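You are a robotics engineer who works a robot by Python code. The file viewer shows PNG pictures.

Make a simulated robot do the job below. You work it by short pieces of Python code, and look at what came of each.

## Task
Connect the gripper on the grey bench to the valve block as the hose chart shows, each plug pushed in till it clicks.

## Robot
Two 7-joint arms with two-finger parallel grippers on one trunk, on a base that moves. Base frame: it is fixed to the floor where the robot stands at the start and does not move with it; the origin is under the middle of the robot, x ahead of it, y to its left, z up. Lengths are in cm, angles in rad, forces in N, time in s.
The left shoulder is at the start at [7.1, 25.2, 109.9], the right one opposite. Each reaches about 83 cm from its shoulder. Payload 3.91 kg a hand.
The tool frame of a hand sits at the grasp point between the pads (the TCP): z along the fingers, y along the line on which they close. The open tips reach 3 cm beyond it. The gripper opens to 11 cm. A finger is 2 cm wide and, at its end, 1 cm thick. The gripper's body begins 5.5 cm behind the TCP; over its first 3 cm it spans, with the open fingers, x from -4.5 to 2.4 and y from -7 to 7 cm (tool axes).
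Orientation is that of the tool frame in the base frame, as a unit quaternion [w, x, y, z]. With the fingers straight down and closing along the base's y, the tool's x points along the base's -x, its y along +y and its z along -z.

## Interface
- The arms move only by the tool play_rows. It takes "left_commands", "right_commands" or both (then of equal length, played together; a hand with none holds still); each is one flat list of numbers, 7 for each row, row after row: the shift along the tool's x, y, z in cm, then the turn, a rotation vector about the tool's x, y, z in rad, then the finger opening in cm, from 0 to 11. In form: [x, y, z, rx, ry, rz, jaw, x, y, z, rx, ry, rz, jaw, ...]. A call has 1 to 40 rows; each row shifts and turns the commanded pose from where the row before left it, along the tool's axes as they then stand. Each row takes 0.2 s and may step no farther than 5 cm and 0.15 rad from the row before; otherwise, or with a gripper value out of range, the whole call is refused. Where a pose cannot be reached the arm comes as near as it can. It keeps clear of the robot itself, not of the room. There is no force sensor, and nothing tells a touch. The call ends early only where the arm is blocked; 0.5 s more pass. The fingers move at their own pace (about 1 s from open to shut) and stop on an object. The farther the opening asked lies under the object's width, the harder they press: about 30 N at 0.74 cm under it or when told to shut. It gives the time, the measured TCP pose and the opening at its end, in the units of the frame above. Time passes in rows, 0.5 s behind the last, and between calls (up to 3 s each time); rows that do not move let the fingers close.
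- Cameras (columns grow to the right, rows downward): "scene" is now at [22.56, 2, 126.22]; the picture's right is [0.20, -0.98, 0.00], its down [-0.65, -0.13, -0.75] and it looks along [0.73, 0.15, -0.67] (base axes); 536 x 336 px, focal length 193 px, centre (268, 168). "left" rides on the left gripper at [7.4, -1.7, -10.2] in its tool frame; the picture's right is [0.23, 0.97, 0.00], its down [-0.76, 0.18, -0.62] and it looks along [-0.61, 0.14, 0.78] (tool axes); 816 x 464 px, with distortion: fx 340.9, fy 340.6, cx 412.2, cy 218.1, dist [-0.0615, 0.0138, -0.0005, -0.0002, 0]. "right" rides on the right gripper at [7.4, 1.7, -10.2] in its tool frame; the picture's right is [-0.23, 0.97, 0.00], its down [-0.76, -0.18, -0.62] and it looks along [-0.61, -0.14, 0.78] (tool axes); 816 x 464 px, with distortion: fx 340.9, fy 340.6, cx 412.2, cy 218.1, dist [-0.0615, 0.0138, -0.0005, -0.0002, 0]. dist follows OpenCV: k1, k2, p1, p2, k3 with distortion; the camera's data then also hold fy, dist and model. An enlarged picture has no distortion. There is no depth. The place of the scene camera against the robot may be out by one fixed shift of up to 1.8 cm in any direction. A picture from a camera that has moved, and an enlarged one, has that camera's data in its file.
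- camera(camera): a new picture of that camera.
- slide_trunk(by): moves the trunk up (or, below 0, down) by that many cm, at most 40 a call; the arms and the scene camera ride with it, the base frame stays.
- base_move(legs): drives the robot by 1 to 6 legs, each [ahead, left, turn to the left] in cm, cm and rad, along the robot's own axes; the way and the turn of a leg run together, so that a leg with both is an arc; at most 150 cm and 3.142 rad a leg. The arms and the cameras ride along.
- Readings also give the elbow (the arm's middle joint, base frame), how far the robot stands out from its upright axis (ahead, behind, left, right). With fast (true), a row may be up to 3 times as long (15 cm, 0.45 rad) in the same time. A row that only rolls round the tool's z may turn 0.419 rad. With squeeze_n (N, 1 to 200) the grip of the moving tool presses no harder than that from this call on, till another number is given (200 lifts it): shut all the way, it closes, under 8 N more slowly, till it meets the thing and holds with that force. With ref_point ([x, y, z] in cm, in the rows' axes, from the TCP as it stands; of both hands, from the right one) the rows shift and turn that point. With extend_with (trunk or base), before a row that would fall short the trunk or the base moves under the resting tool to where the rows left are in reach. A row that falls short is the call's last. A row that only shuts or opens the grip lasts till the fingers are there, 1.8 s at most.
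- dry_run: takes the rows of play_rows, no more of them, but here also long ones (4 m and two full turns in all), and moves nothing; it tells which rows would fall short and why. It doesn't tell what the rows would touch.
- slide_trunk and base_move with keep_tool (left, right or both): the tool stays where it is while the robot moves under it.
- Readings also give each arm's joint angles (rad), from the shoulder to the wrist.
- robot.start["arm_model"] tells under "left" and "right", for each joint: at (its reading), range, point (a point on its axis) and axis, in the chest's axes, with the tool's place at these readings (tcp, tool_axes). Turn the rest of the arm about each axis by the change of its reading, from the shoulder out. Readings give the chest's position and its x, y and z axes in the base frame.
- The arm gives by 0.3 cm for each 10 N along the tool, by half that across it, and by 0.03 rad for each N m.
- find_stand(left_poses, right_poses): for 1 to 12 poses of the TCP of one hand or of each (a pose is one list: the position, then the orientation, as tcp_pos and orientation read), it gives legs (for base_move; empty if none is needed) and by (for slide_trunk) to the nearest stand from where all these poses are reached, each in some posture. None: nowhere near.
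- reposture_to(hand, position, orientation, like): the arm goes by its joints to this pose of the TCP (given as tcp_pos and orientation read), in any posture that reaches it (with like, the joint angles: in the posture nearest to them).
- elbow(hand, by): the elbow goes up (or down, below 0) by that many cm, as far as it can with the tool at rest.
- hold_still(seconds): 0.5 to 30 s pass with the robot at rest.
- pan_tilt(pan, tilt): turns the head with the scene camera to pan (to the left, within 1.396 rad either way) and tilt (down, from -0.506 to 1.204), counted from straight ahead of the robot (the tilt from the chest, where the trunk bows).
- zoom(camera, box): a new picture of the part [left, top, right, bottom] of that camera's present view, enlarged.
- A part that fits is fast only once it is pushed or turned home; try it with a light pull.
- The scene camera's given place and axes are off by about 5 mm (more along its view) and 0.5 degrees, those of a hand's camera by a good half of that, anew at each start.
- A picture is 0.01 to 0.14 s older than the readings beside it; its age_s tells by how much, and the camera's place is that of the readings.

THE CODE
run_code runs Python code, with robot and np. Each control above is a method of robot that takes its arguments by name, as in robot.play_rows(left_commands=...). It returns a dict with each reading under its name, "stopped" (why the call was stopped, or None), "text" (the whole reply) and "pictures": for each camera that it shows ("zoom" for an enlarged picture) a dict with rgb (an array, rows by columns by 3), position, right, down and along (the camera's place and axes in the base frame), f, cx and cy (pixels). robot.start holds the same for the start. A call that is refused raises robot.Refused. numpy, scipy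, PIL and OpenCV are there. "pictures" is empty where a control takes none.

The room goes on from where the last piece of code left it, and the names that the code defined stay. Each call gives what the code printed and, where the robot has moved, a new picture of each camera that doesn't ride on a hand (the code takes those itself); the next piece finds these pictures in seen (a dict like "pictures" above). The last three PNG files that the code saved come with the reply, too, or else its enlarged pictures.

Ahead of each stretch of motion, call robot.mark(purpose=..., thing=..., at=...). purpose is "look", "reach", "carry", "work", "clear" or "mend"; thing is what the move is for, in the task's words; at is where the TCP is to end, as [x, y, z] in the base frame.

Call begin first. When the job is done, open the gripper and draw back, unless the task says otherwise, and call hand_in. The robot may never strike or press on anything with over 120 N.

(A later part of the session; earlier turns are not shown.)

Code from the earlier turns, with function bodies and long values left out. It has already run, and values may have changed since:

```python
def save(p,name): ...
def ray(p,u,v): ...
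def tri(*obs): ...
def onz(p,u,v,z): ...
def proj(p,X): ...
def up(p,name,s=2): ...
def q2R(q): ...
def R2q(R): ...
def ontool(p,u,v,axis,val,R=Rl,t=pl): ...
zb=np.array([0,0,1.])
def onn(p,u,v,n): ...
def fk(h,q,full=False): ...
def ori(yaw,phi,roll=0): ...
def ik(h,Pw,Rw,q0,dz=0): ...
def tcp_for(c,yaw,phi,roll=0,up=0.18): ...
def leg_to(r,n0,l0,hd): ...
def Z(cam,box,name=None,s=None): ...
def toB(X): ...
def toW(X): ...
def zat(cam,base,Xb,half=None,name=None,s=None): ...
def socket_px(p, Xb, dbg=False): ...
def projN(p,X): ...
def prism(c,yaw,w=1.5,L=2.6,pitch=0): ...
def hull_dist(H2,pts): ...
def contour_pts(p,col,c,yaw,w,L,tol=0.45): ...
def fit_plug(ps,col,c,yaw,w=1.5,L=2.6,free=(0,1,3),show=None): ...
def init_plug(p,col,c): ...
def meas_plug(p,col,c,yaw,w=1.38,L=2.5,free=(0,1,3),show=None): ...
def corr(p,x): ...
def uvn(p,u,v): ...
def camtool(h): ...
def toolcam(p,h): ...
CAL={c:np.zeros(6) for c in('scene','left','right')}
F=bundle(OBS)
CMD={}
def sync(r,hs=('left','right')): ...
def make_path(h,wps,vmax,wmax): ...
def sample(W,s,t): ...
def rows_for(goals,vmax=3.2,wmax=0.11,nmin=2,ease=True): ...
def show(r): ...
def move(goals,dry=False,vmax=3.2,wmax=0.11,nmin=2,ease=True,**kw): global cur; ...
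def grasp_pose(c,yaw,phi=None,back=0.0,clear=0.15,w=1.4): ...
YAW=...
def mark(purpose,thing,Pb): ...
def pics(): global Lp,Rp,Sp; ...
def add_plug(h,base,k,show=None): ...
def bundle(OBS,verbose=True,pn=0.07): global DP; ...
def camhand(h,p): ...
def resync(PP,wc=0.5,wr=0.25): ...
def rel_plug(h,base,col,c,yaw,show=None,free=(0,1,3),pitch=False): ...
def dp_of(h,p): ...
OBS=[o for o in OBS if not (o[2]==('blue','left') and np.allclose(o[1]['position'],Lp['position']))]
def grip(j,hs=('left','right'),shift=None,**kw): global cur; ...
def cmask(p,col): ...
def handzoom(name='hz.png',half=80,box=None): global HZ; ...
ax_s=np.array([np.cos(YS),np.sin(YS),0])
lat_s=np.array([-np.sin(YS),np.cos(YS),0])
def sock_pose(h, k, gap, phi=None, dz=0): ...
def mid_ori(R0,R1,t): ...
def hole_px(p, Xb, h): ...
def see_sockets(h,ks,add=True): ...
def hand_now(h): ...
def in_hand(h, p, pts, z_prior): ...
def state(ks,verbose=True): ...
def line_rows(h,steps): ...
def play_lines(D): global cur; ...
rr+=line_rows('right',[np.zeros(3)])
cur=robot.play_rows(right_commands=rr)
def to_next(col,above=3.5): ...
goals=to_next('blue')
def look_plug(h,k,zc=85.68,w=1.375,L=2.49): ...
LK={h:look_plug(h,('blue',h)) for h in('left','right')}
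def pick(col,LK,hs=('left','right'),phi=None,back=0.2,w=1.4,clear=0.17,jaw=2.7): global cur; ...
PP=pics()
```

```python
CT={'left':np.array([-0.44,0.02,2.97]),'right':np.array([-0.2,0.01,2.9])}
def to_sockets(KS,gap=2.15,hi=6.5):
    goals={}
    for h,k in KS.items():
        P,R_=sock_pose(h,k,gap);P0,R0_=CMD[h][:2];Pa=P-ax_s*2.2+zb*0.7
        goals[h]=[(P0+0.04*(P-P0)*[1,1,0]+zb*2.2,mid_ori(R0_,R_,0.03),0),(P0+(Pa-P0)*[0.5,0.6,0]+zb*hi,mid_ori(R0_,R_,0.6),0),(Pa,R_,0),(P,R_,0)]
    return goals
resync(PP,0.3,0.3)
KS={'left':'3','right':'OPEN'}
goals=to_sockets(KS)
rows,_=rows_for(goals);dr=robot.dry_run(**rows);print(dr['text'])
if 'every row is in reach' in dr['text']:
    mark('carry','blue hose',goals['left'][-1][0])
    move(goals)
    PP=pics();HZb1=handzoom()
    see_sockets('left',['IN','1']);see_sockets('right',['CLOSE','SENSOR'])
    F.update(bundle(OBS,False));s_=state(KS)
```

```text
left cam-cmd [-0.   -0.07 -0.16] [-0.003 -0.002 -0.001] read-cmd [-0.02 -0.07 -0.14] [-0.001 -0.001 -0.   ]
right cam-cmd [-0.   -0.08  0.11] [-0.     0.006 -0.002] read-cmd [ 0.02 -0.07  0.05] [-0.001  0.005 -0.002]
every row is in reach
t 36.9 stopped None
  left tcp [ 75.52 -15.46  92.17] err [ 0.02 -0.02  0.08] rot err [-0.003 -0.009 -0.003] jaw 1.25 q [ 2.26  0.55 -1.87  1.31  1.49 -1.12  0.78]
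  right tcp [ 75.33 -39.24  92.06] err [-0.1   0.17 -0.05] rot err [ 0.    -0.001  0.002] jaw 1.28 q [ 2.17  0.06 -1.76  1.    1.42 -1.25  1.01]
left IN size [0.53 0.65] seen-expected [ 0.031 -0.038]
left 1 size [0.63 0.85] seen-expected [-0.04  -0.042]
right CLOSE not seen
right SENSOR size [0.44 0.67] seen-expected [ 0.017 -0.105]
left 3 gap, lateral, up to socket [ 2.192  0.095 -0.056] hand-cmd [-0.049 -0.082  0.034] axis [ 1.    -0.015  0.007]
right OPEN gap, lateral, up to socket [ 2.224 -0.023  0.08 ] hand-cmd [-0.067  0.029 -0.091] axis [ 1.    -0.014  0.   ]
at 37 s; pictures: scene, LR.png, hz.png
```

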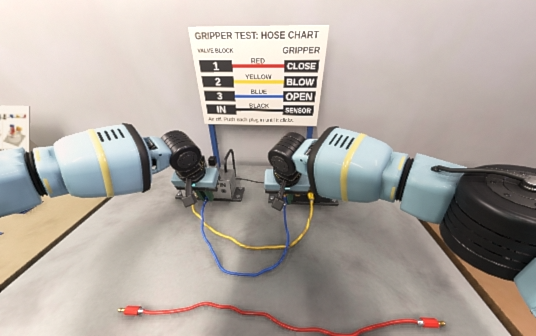

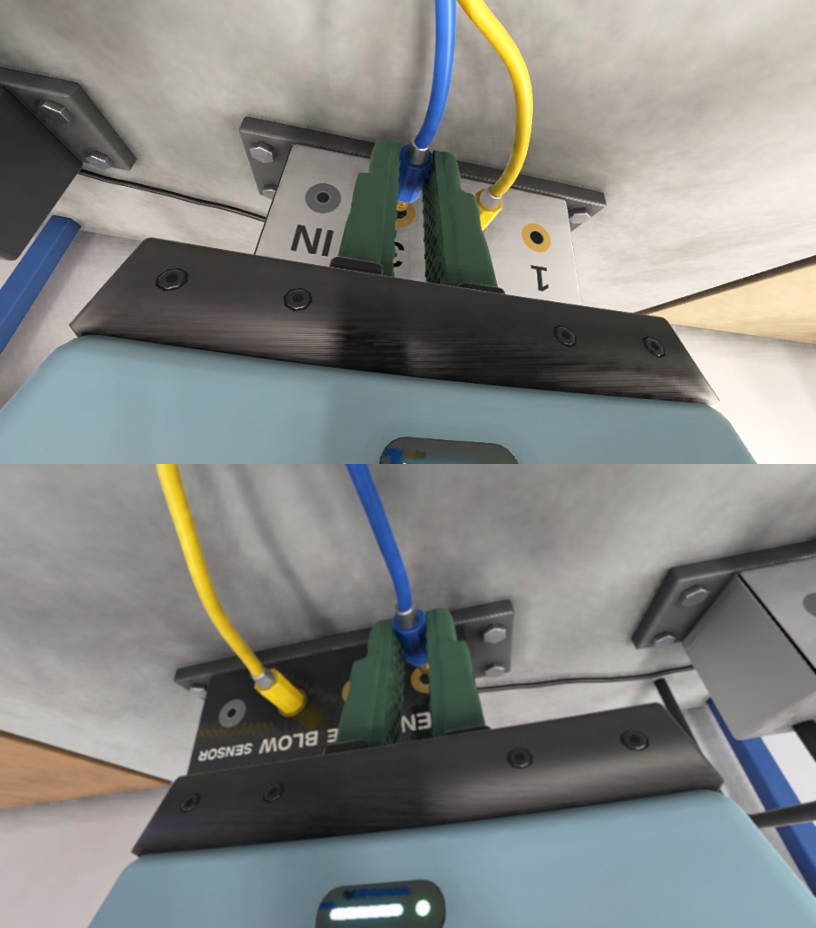

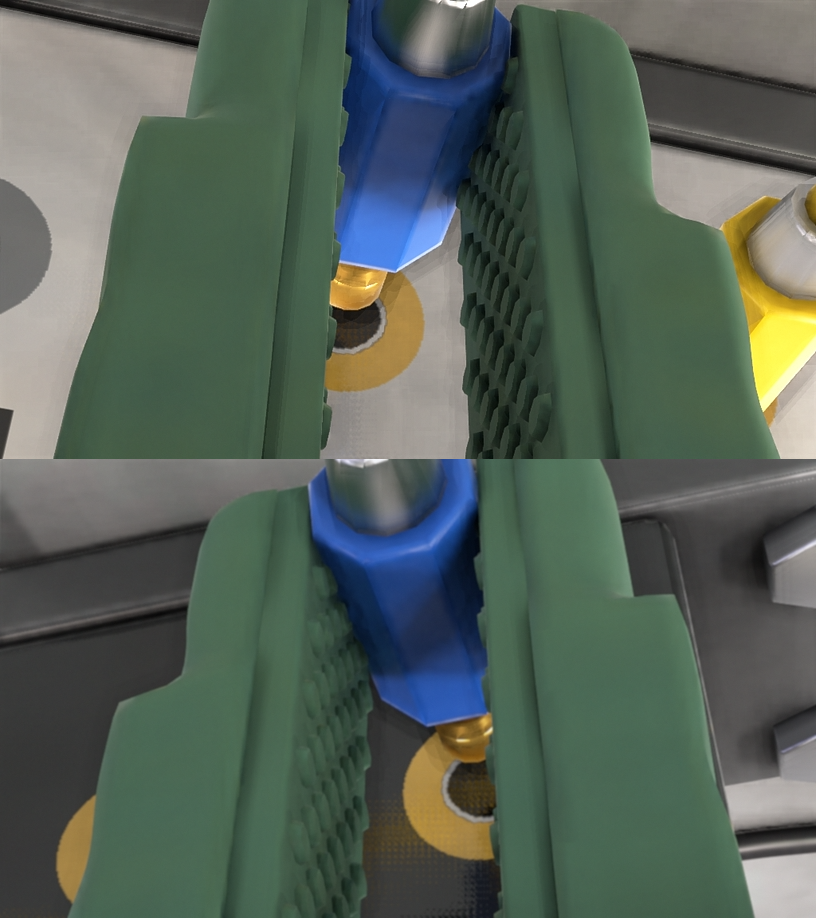

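```python
def push(s_,over=1.25,gain=0.7,n=7):
    D={}
    for h,(g,la,upv) in s_.items():
        tot=g+over;D[h]=[ax_s*0.25+lat_s*la*gain+zb*upv*gain]+[ax_s*(tot-0.25)/n]*n+[np.zeros(3)]
    play_lines(D)
mark('work','blue plugs in socket 3 and OPEN',CMD['left'][0]+ax_s*s_['left'][0])
push(s_)
PP=pics();HZb2=handzoom()
see_sockets('left',['IN','1']);see_sockets('right',['CLOSE','SENSOR'])
F.update(bundle(OBS,False));s_=state(KS)
```

```text
t 38.8 stopped None
  left tcp [ 77.82 -15.42  92.18] err [-1.12  0.    0.13] rot err [ 0.003  0.017 -0.002] jaw 1.29 q [ 2.21  0.46 -1.83  1.1   1.54 -1.15  0.65]
  right tcp [ 77.78 -39.32  92.09] err [-1.12  0.15 -0.08] rot err [-0.008  0.017 -0.002] jaw 1.28 q [ 2.14 -0.05 -1.72  0.72  1.45 -1.26  0.83]
left IN size [0.5  0.66] seen-expected [0.036 0.109]
left 1 size [0.59 0.86] seen-expected [0.033 0.101]
right CLOSE size [0.62 0.83] seen-expected [0.17  0.065]
right SENSOR size [0.41 0.67] seen-expected [0.242 0.042]
left 3 gap, lateral, up to socket [-0.043 -0.018 -0.049] hand-cmd [-1.195 -0.018  0.107] axis [ 1.    -0.017 -0.016]
right OPEN gap, lateral, up to socket [-0.167 -0.024  0.044] hand-cmd [-1.091  0.086 -0.082] axis [ 1.    -0.016 -0.019]
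at 39 s; pictures: scene, LR.png, hz.png
```

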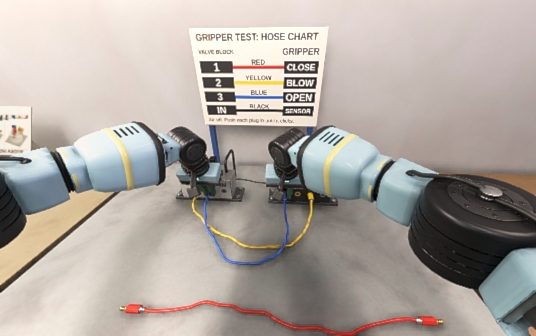

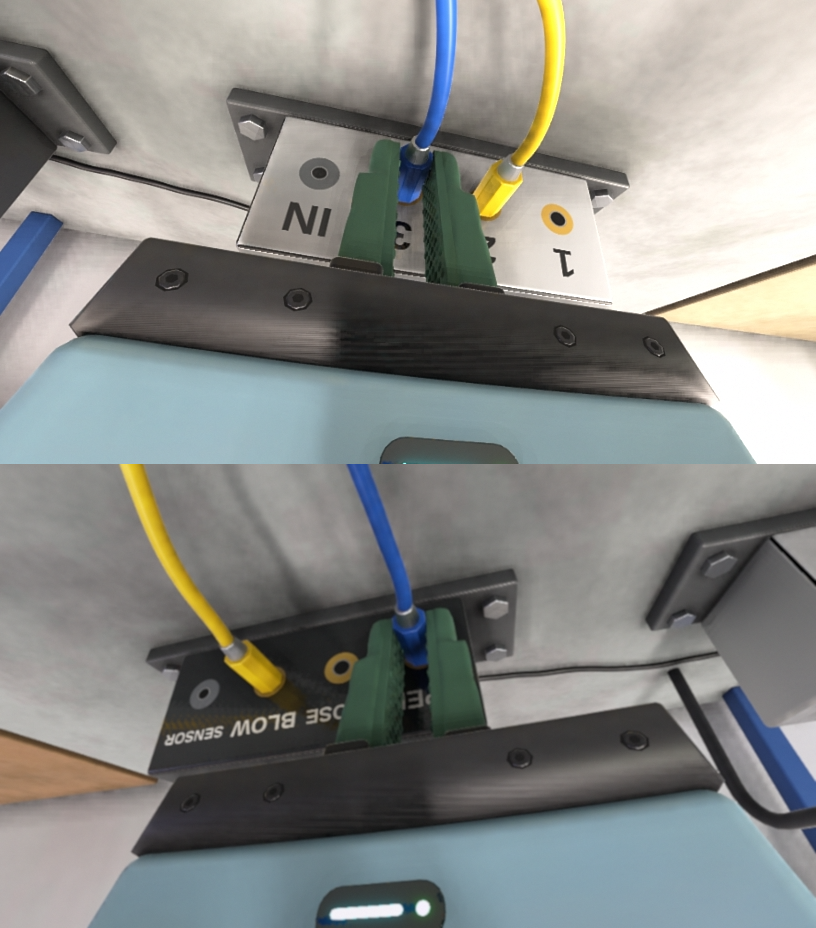

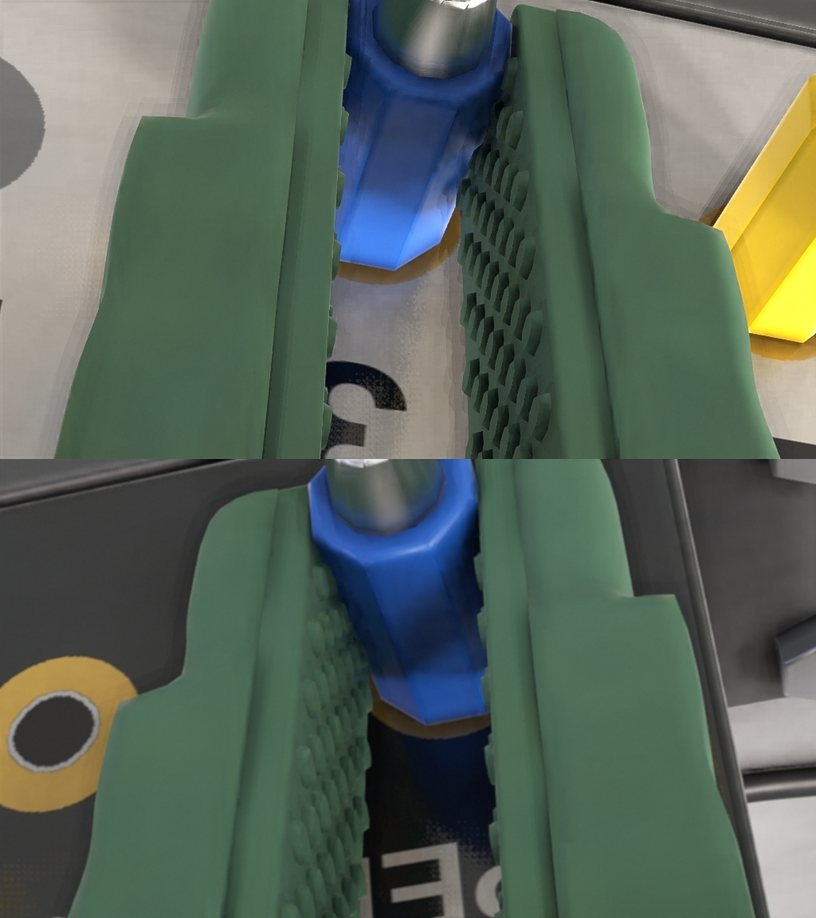

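```python
play_lines({h:[ax_s*-0.42]*4 for h in KS})
PP=pics();HZb3=handzoom()
see_sockets('left',['IN','1']);see_sockets('right',['CLOSE','SENSOR'])
F.update(bundle(OBS,False));s_=state(KS)
```

```text
t 40.1 stopped None
  left tcp [ 77.76 -15.45  91.95] err [ 0.5  -0.05 -0.1 ] rot err [-0.003 -0.015 -0.004] jaw 1.29 q [ 2.25  0.5  -1.87  1.2   1.53 -1.1   0.72]
  right tcp [ 77.5  -39.39  91.92] err [ 0.28  0.06 -0.25] rot err [ 0.002 -0.01   0.003] jaw 1.28 q [ 2.16  0.02 -1.73  0.87  1.41 -1.24  0.92]
left IN size [0.51 0.65] seen-expected [0.158 0.046]
left 1 size [0.6  0.85] seen-expected [0.077 0.012]
right CLOSE size [0.64 0.83] seen-expected [0.049 0.12 ]
right SENSOR size [0.42 0.67] seen-expected [0.09  0.093]
left 3 gap, lateral, up to socket [-0.046 -0.032  0.048] hand-cmd [ 0.417 -0.002 -0.034] axis [ 1.    -0.018  0.015]
right OPEN gap, lateral, up to socket [0.043 0.001 0.119] hand-cmd [ 0.305  0.025 -0.193] axis [ 1.    -0.013  0.012]
at 40 s; pictures: scene, LR.png, hz.png
```

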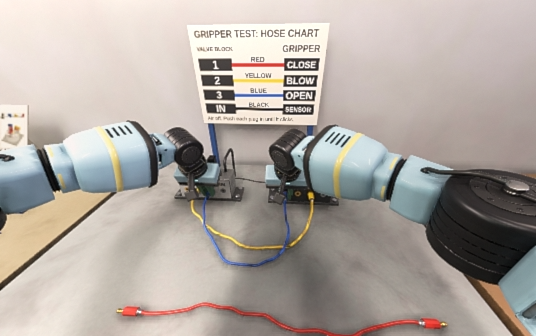

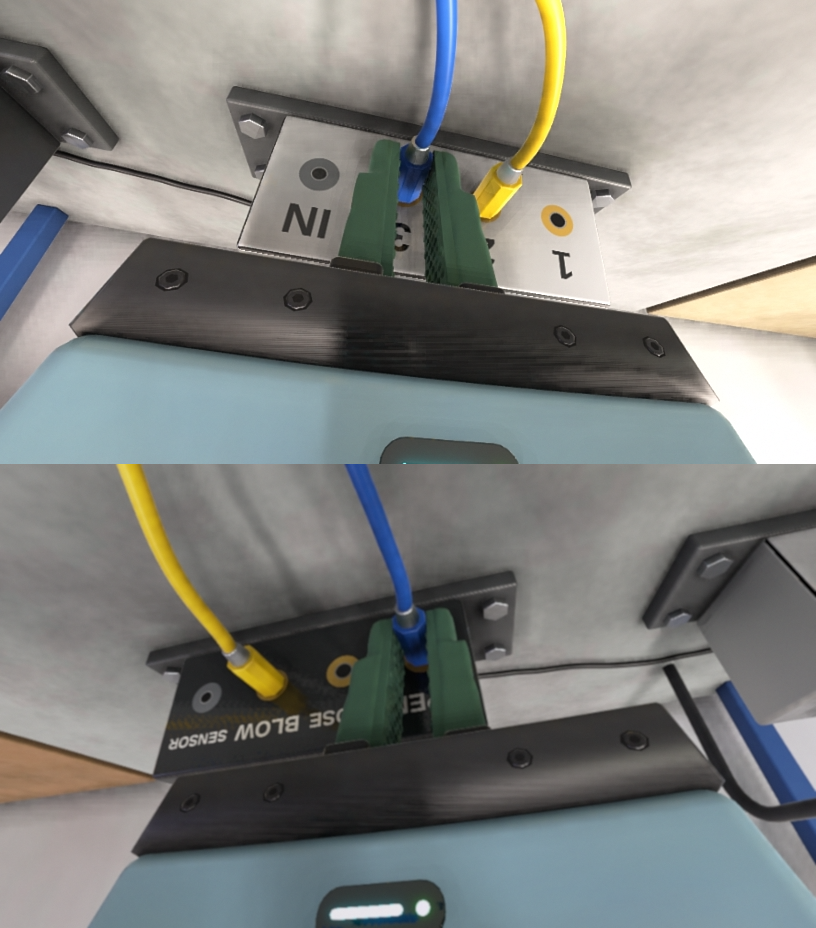

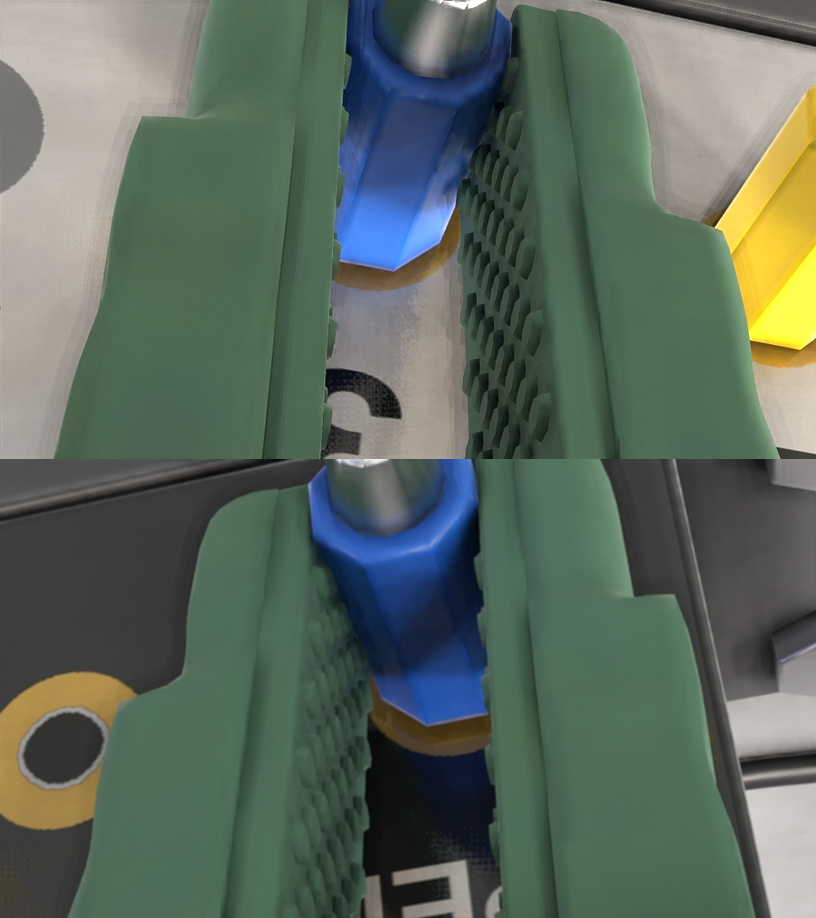

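```python
rl=line_rows('left',[ax_s*0.42]);CMD['left'][2]=2.3;rl+=line_rows('left',[np.zeros(3)])
cur=robot.play_rows(left_commands=rl,right_commands=line_rows('right',[ax_s*0.3+zb*0.05,np.zeros(3)]));show(cur)
PP=pics();HZb4=handzoom()
see_sockets('right',['CLOSE','SENSOR'])
F.update(bundle(OBS,False));s_=state({'right':'OPEN'})
```

```text
t 41.5 stopped None
  left tcp [ 77.6  -15.34  92.  ] err [-0.08  0.06 -0.05] rot err [-0.004 -0.002  0.003] jaw 2.27 q [ 2.25  0.5  -1.87  1.19  1.54 -1.11  0.71]
  right tcp [ 77.45 -39.39  91.95] err [-0.07  0.06 -0.27] rot err [ 0.002 -0.002  0.004] jaw 1.28 q [ 2.15  0.01 -1.72  0.85  1.42 -1.25  0.91]
right CLOSE size [0.64 0.83] seen-expected [0.014 0.105]
right SENSOR size [0.42 0.67] seen-expected [0.072 0.099]
right OPEN gap, lateral, up to socket [0.149 0.01  0.107] hand-cmd [-0.075  0.02  -0.215] axis [ 1.    -0.01   0.004]
at 42 s; pictures: scene, LR.png, hz.png
```

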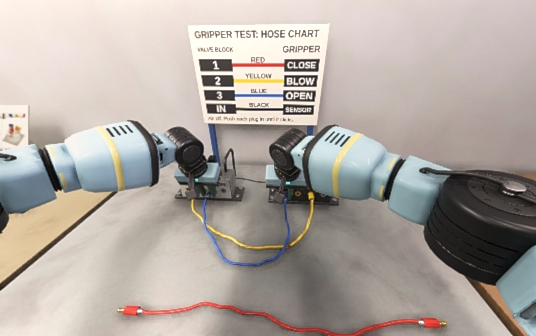

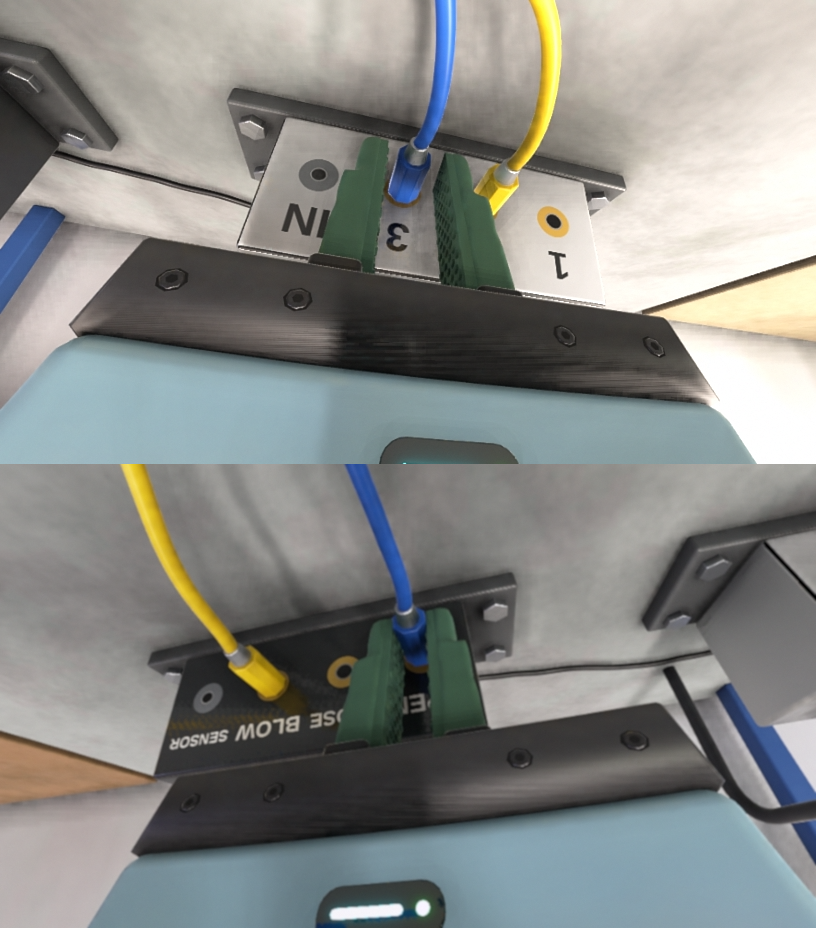

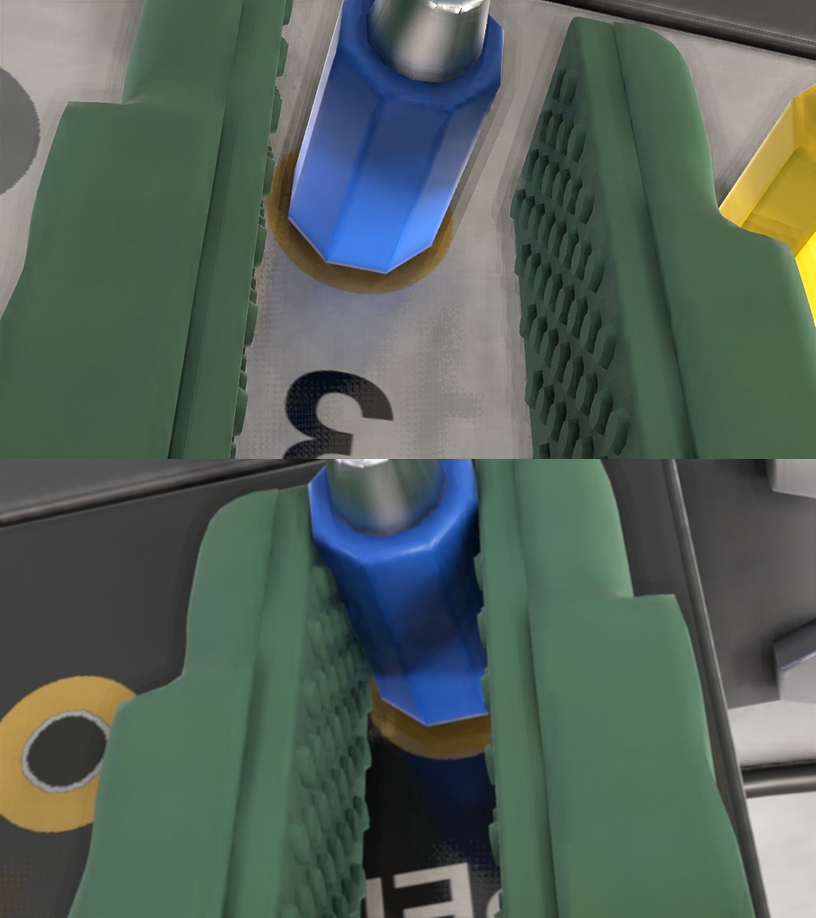

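```python
mark('work','blue plug in gripper socket OPEN',CMD['right'][0]+ax_s*0.3)
play_lines({'right':[ax_s*0.3+zb*0.08,ax_s*0.35,ax_s*0.35,ax_s*0.3,ax_s*0.25,np.zeros(3),np.zeros(3)]})
PP=pics();HZb5=handzoom()
see_sockets('right',['CLOSE','SENSOR'])
F.update(bundle(OBS,False));s_=state({'right':'OPEN'})
```

```text
t 43.0 stopped None
  left tcp [ 77.27 -15.28  92.2 ] err [-0.41  0.13  0.15] rot err [-0.004 -0.009  0.003] jaw 2.27 q [ 2.25  0.5  -1.87  1.19  1.54 -1.11  0.71]
  right tcp [ 77.87 -39.26  92.1 ] err [-1.2   0.22 -0.2 ] rot err [-0.004  0.031  0.002] jaw 1.28 q [ 2.14 -0.05 -1.7   0.72  1.44 -1.28  0.82]
right CLOSE size [0.61 0.82] seen-expected [0.186 0.114]
right SENSOR size [0.4  0.67] seen-expected [0.283 0.102]
right OPEN gap, lateral, up to socket [-0.218 -0.004  0.054] hand-cmd [-1.163  0.076 -0.199] axis [ 0.999 -0.015 -0.03 ]
at 43 s; pictures: scene, LR.png, hz.png
```

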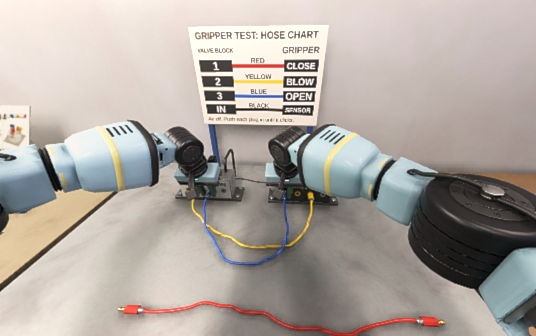

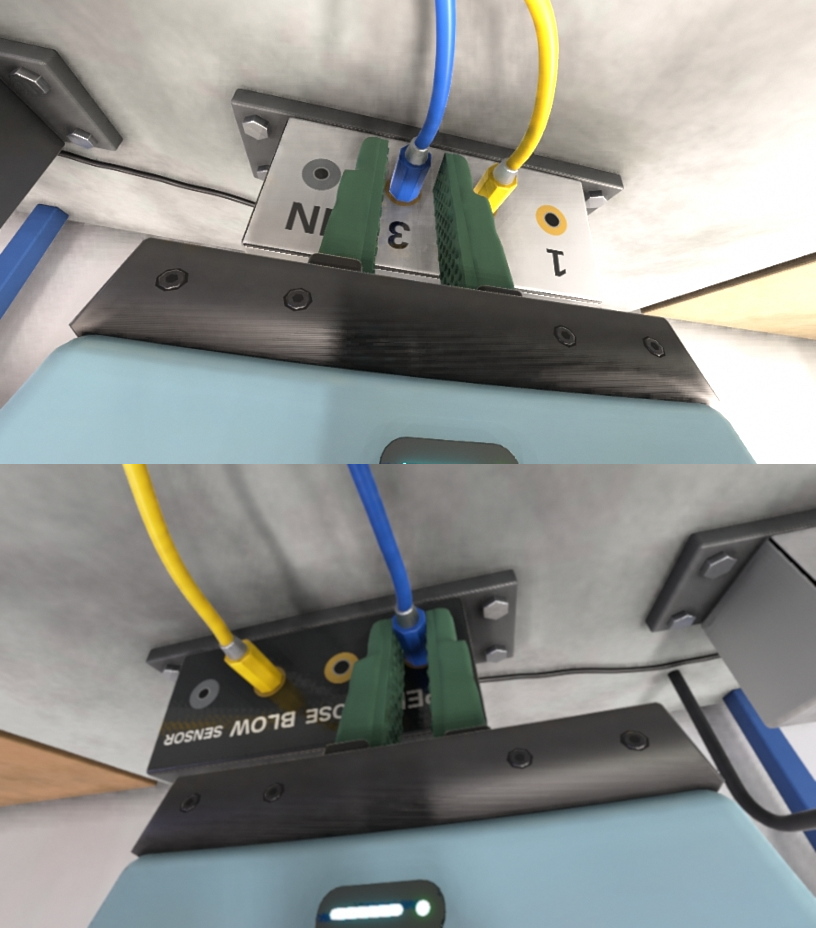

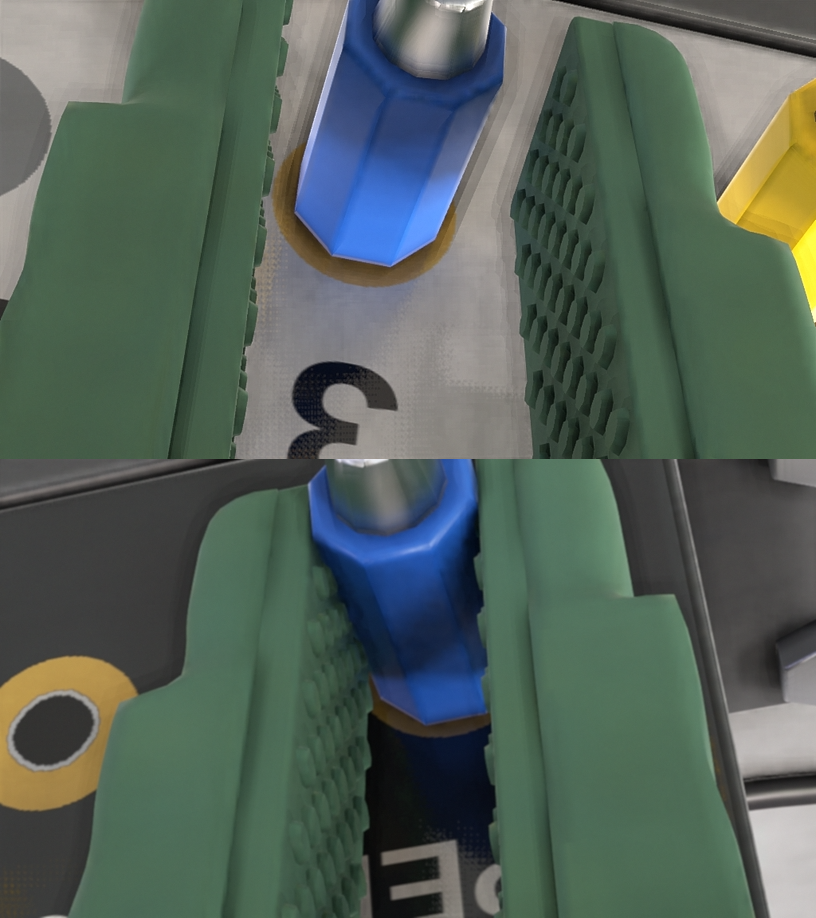

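```python
play_lines({'right':[ax_s*-0.39]*4})
PP=pics();HZb6=handzoom()
see_sockets('right',['CLOSE','SENSOR'])
F.update(bundle(OBS,False));s_=state({'right':'OPEN'})
```

```text
t 44.2 stopped None
  left tcp [ 77.67 -15.2   92.02] err [-0.01  0.2  -0.03] rot err [-0.002 -0.003  0.003] jaw 2.27 q [ 2.25  0.5  -1.87  1.19  1.54 -1.11  0.71]
  right tcp [ 77.59 -39.47  91.98] err [ 0.08 -0.02 -0.32] rot err [-0.001 -0.001  0.006] jaw 1.28 q [ 2.17  0.   -1.75  0.84  1.45 -1.24  0.9 ]
right CLOSE size [0.64 0.84] seen-expected [ 0.026 -0.095]
right SENSOR size [0.42 0.68] seen-expected [-0.053 -0.089]
right OPEN gap, lateral, up to socket [ 0.002 -0.046  0.05 ] hand-cmd [ 0.088  0.081 -0.238] axis [ 1.    -0.008  0.003]
at 44 s; pictures: scene, LR.png, hz.png
```

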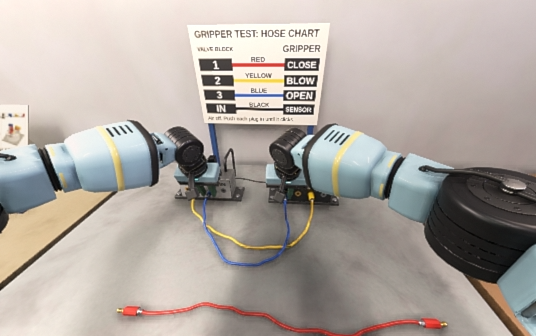

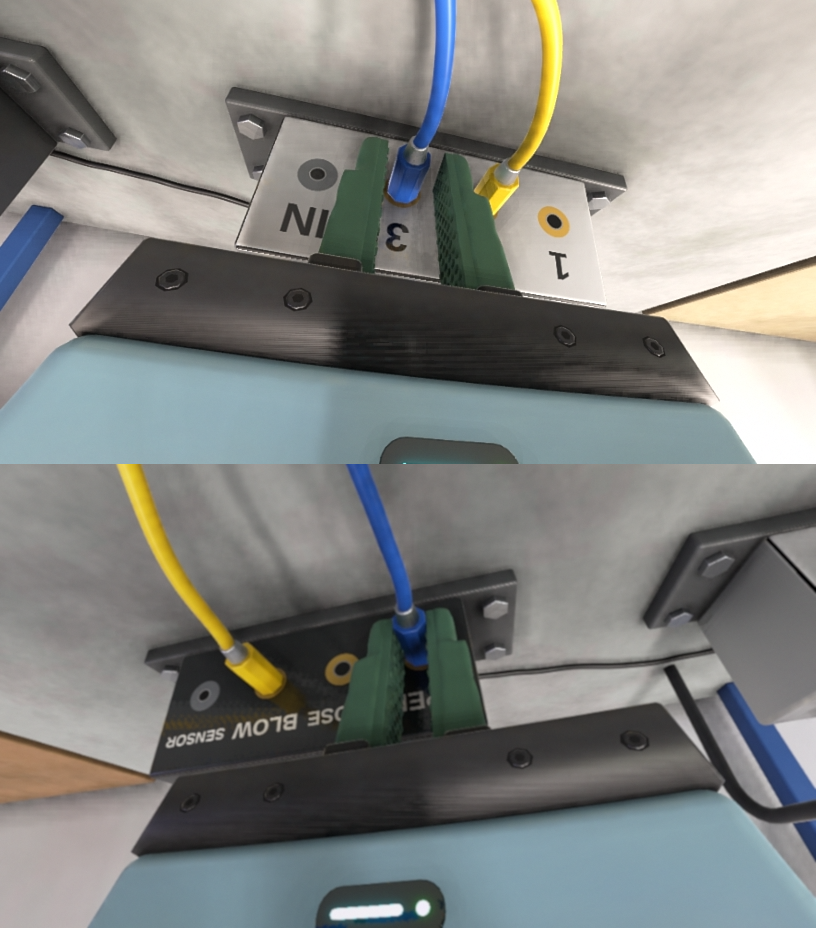

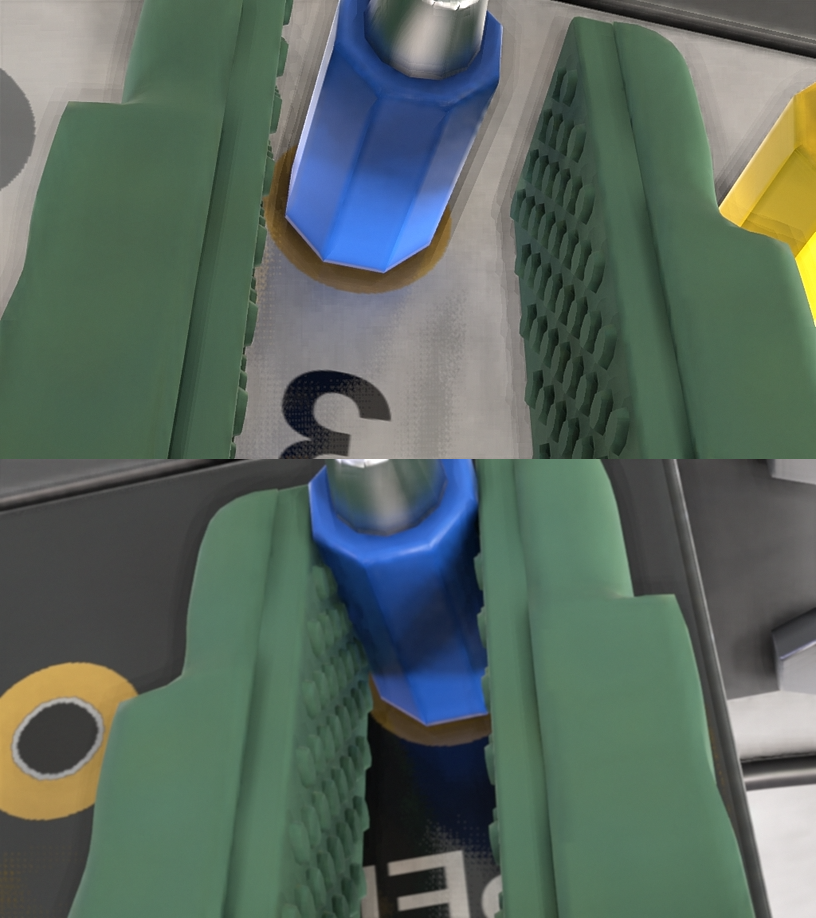

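```python
play_lines({'right':[ax_s*-0.3-zb*0.1]})
PP=pics();HZb7=handzoom()
see_sockets('right',['CLOSE','SENSOR'])
F.update(bundle(OBS,False));s_=state({'right':'OPEN'})
```

```text
t 44.8 stopped None
  left tcp [ 77.63 -15.21  92.04] err [-0.05  0.19 -0.01] rot err [-0.002 -0.003  0.003] jaw 2.27 q [ 2.25  0.5  -1.87  1.19  1.54 -1.11  0.71]
  right tcp [ 77.43 -39.32  92.03] err [ 0.22  0.13 -0.17] rot err [ 0.003 -0.004  0.006] jaw 1.28 q [ 2.17  0.01 -1.75  0.87  1.44 -1.24  0.92]
right CLOSE size [0.64 0.83] seen-expected [ 0.081 -0.051]
right SENSOR size [0.42 0.67] seen-expected [ 0.102 -0.077]
right OPEN gap, lateral, up to socket [0.143 0.011 0.1  ] hand-cmd [ 0.247  0.021 -0.191] axis [ 1.    -0.01   0.003]
at 45 s; pictures: scene, LR.png, hz.png
```

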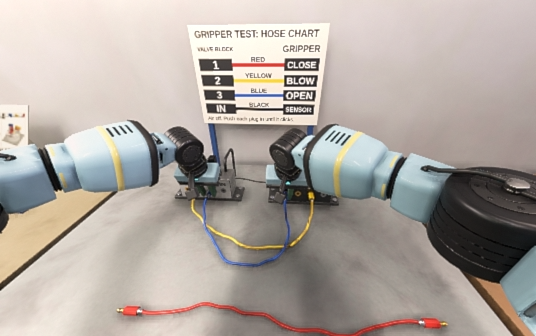

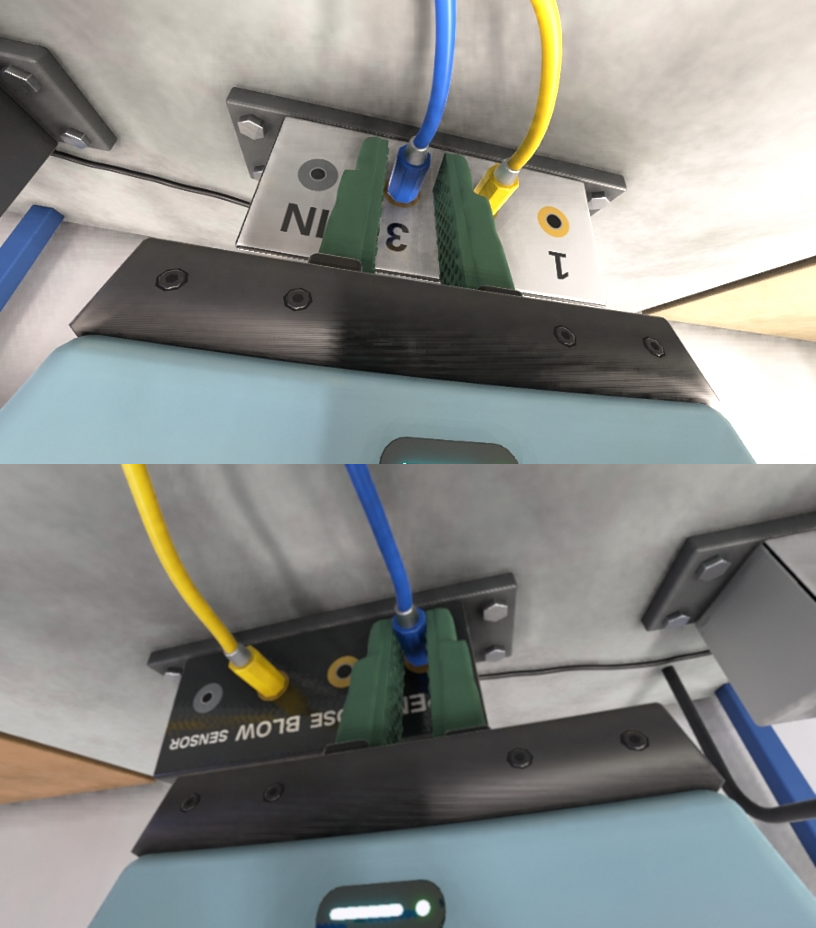

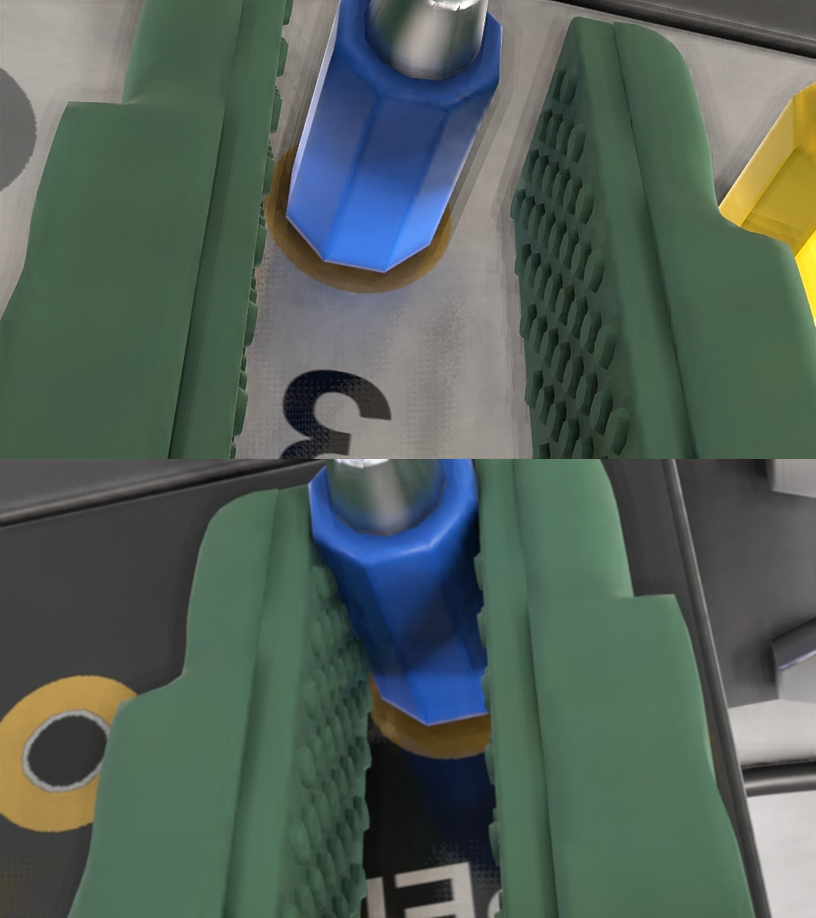

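```python
play_lines({'right':[ax_s*-0.3]})
PP=pics();HZb8=handzoom()
see_sockets('right',['CLOSE','SENSOR'])
F.update(bundle(OBS,False));s_=state({'right':'OPEN'})
```

```text
t 45.3 stopped None
  left tcp [ 77.56 -15.23  92.07] err [-0.12  0.17  0.02] rot err [-0.002 -0.003  0.003] jaw 2.27 q [ 2.25  0.5  -1.87  1.19  1.54 -1.11  0.71]
  right tcp [ 76.92 -39.42  92.03] err [ 0.01  0.02 -0.17] rot err [0.002 0.002 0.006] jaw 1.28 q [ 2.17  0.03 -1.75  0.89  1.44 -1.24  0.93]
right CLOSE size [0.51 0.78] seen-expected [-0.165  0.006]
right SENSOR size [0.43 0.68] seen-expected [-0.076  0.001]
right OPEN gap, lateral, up to socket [ 0.784 -0.077  0.003] hand-cmd [-0.069  0.11  -0.083] axis [ 1.    -0.009 -0.005]
at 45 s; pictures: scene, LR.png, hz.png
```

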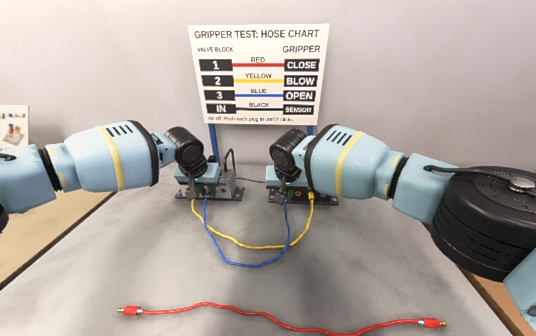

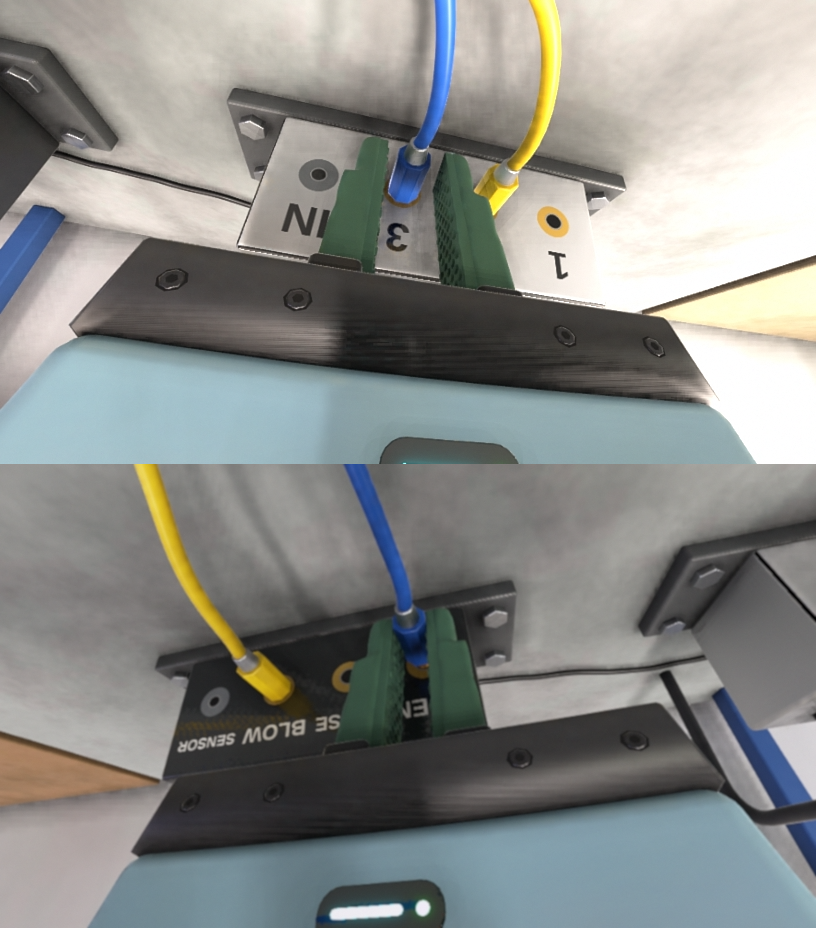

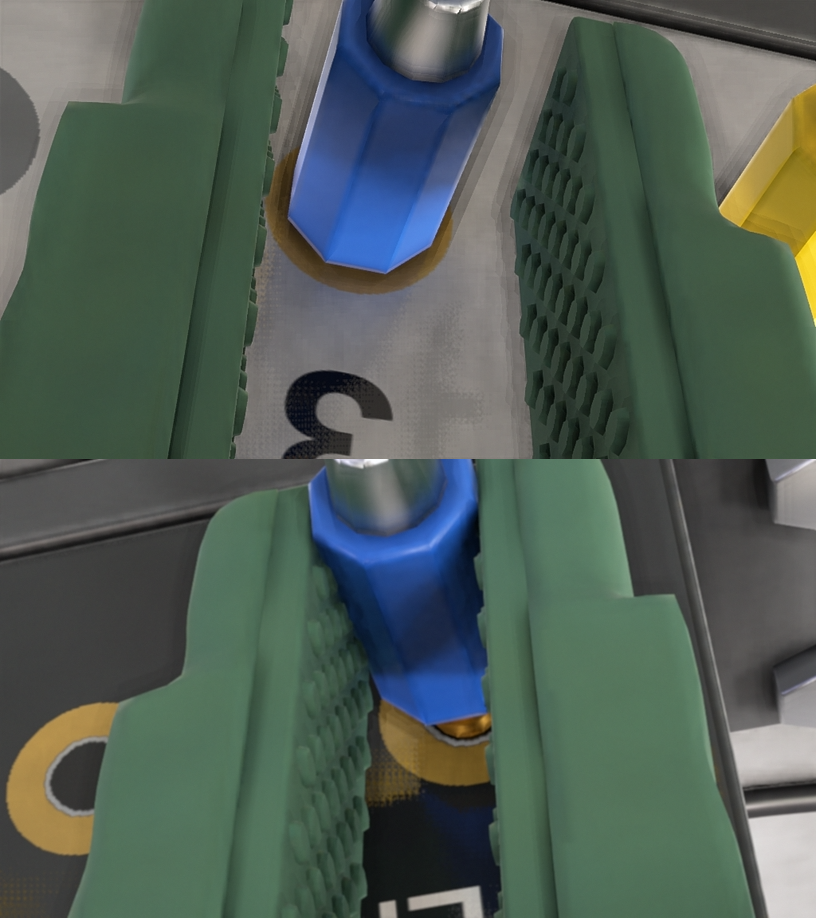

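```python
mark('mend','blue plugs in socket 3 and OPEN',CMD['right'][0]+ax_s*0.85)
rl=line_rows('left',[lat_s*-0.08]);CMD['left'][2]=0.0
rl+=line_rows('left',[np.zeros(3)]*3+[ax_s*0.3]*3+[np.zeros(3)]*2)
rr=line_rows('right',[ax_s*0.25-zb*0.05]+[ax_s*0.3]*6+[np.zeros(3)]*2)
cur=robot.play_rows(left_commands=rl,right_commands=rr);show(cur)
PP=pics();HZb9=handzoom()
see_sockets('left',['IN','1']);see_sockets('right',['CLOSE','SENSOR'])
F.update(bundle(OBS,False));s_=state(KS)
```

```text
t 47.1 stopped None
  left tcp [ 77.57 -15.28  92.28] err [-1.01  0.21  0.23] rot err [0.    0.02  0.001] jaw 1.26 q [ 2.24  0.47 -1.86  1.13  1.56 -1.14  0.67]
  right tcp [ 77.83 -39.42  92.07] err [-1.13  0.05 -0.08] rot err [-0.004  0.025 -0.   ] jaw 1.28 q [ 2.15 -0.05 -1.73  0.71  1.47 -1.26  0.82]
left IN size [0.5  0.66] seen-expected [-0.065  0.108]
left 1 size [0.59 0.86] seen-expected [-0.112  0.121]
right CLOSE size [0.62 0.82] seen-expected [0.005 0.101]
right SENSOR size [0.4  0.67] seen-expected [0.077 0.083]
left 3 gap, lateral, up to socket [ 0.186 -0.025 -0.112] hand-cmd [-1.038  0.071  0.185] axis [ 1.    -0.014 -0.019]
right OPEN gap, lateral, up to socket [-0.252  0.015  0.068] hand-cmd [-1.026  0.055 -0.065] axis [ 1.    -0.017 -0.026]
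at 47 s; pictures: scene, LR.png, hz.png
```

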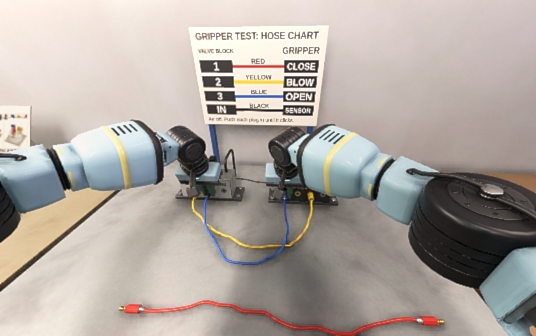

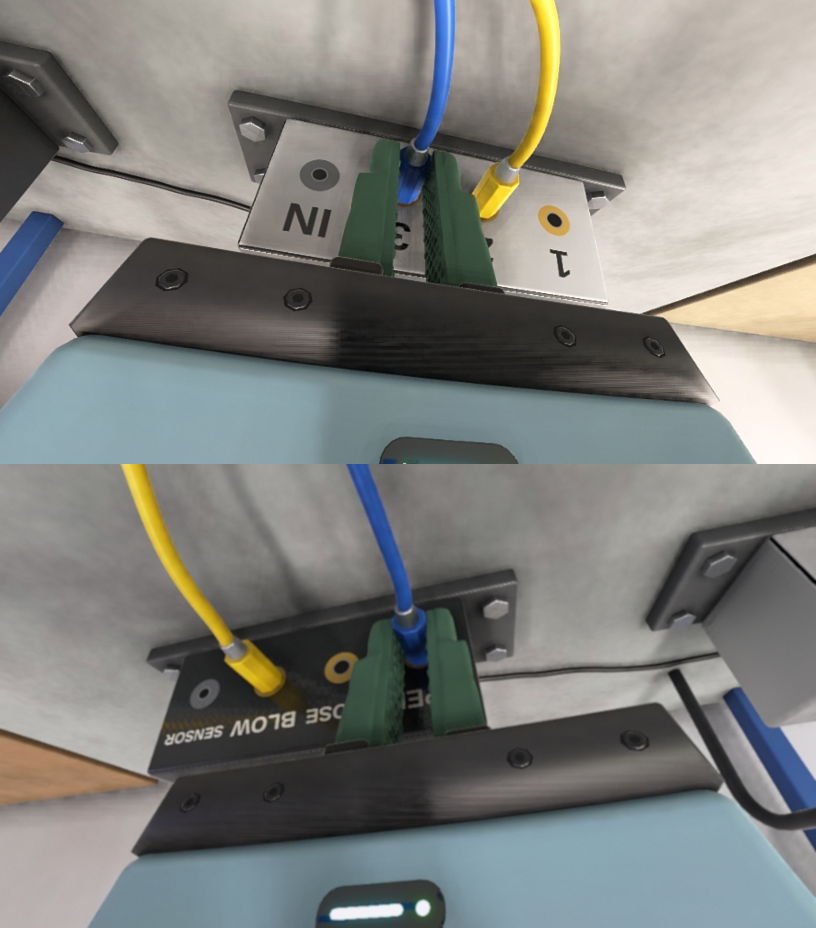

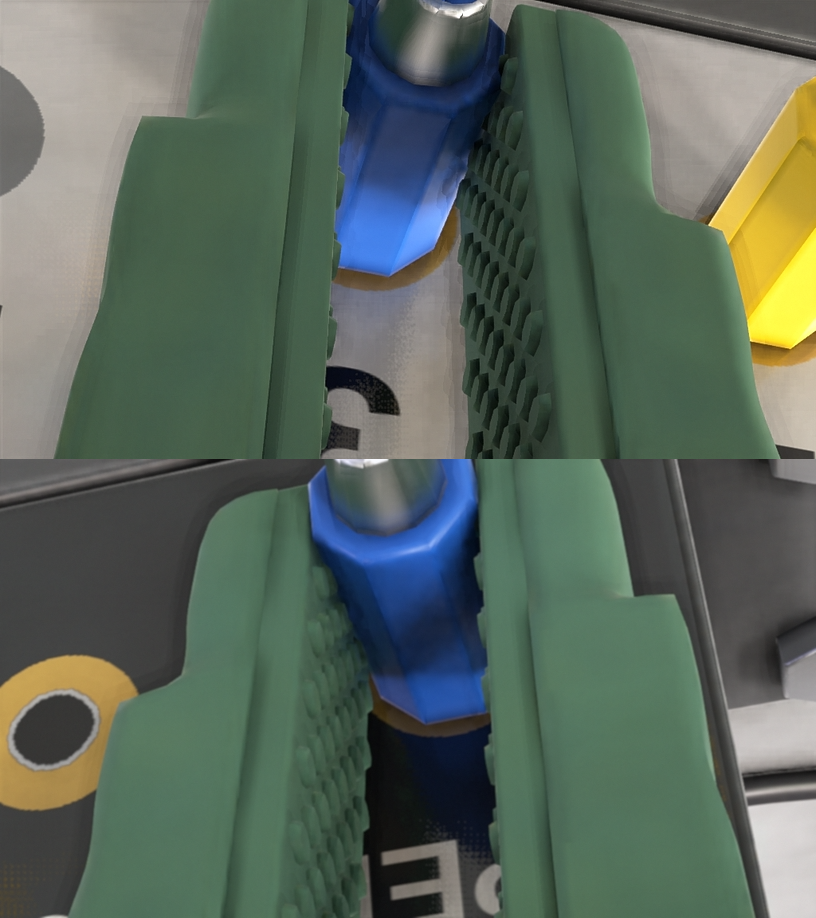

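```python
def release(back,j=2.3):
    global cur
    rows={}
    for h,b_ in back.items():
        r_=line_rows(h,[ax_s*-b_/2]*2);CMD[h][2]=j;rows[h+'_commands']=r_+line_rows(h,[np.zeros(3)])
    cur=robot.play_rows(**rows);show(cur)
mark('clear','blue hose',CMD['right'][0]-ax_s*2.8+zb*3.5)
release({'left':0.95,'right':0.95})
PP=pics();HZb10=handzoom()
```

```text
t 48.3 stopped None
  left tcp [ 77.61 -15.46  92.13] err [-0.02  0.02  0.08] rot err [ 0.    -0.003 -0.   ] jaw 2.28 q [ 2.24  0.49 -1.86  1.18  1.53 -1.12  0.71]
  right tcp [ 77.93 -39.43  92.08] err [-0.08  0.03 -0.07] rot err [-0.001 -0.003 -0.002] jaw 2.28 q [ 2.16 -0.01 -1.74  0.8   1.44 -1.25  0.88]
at 48 s; pictures: scene, LR.png, hz.png
```

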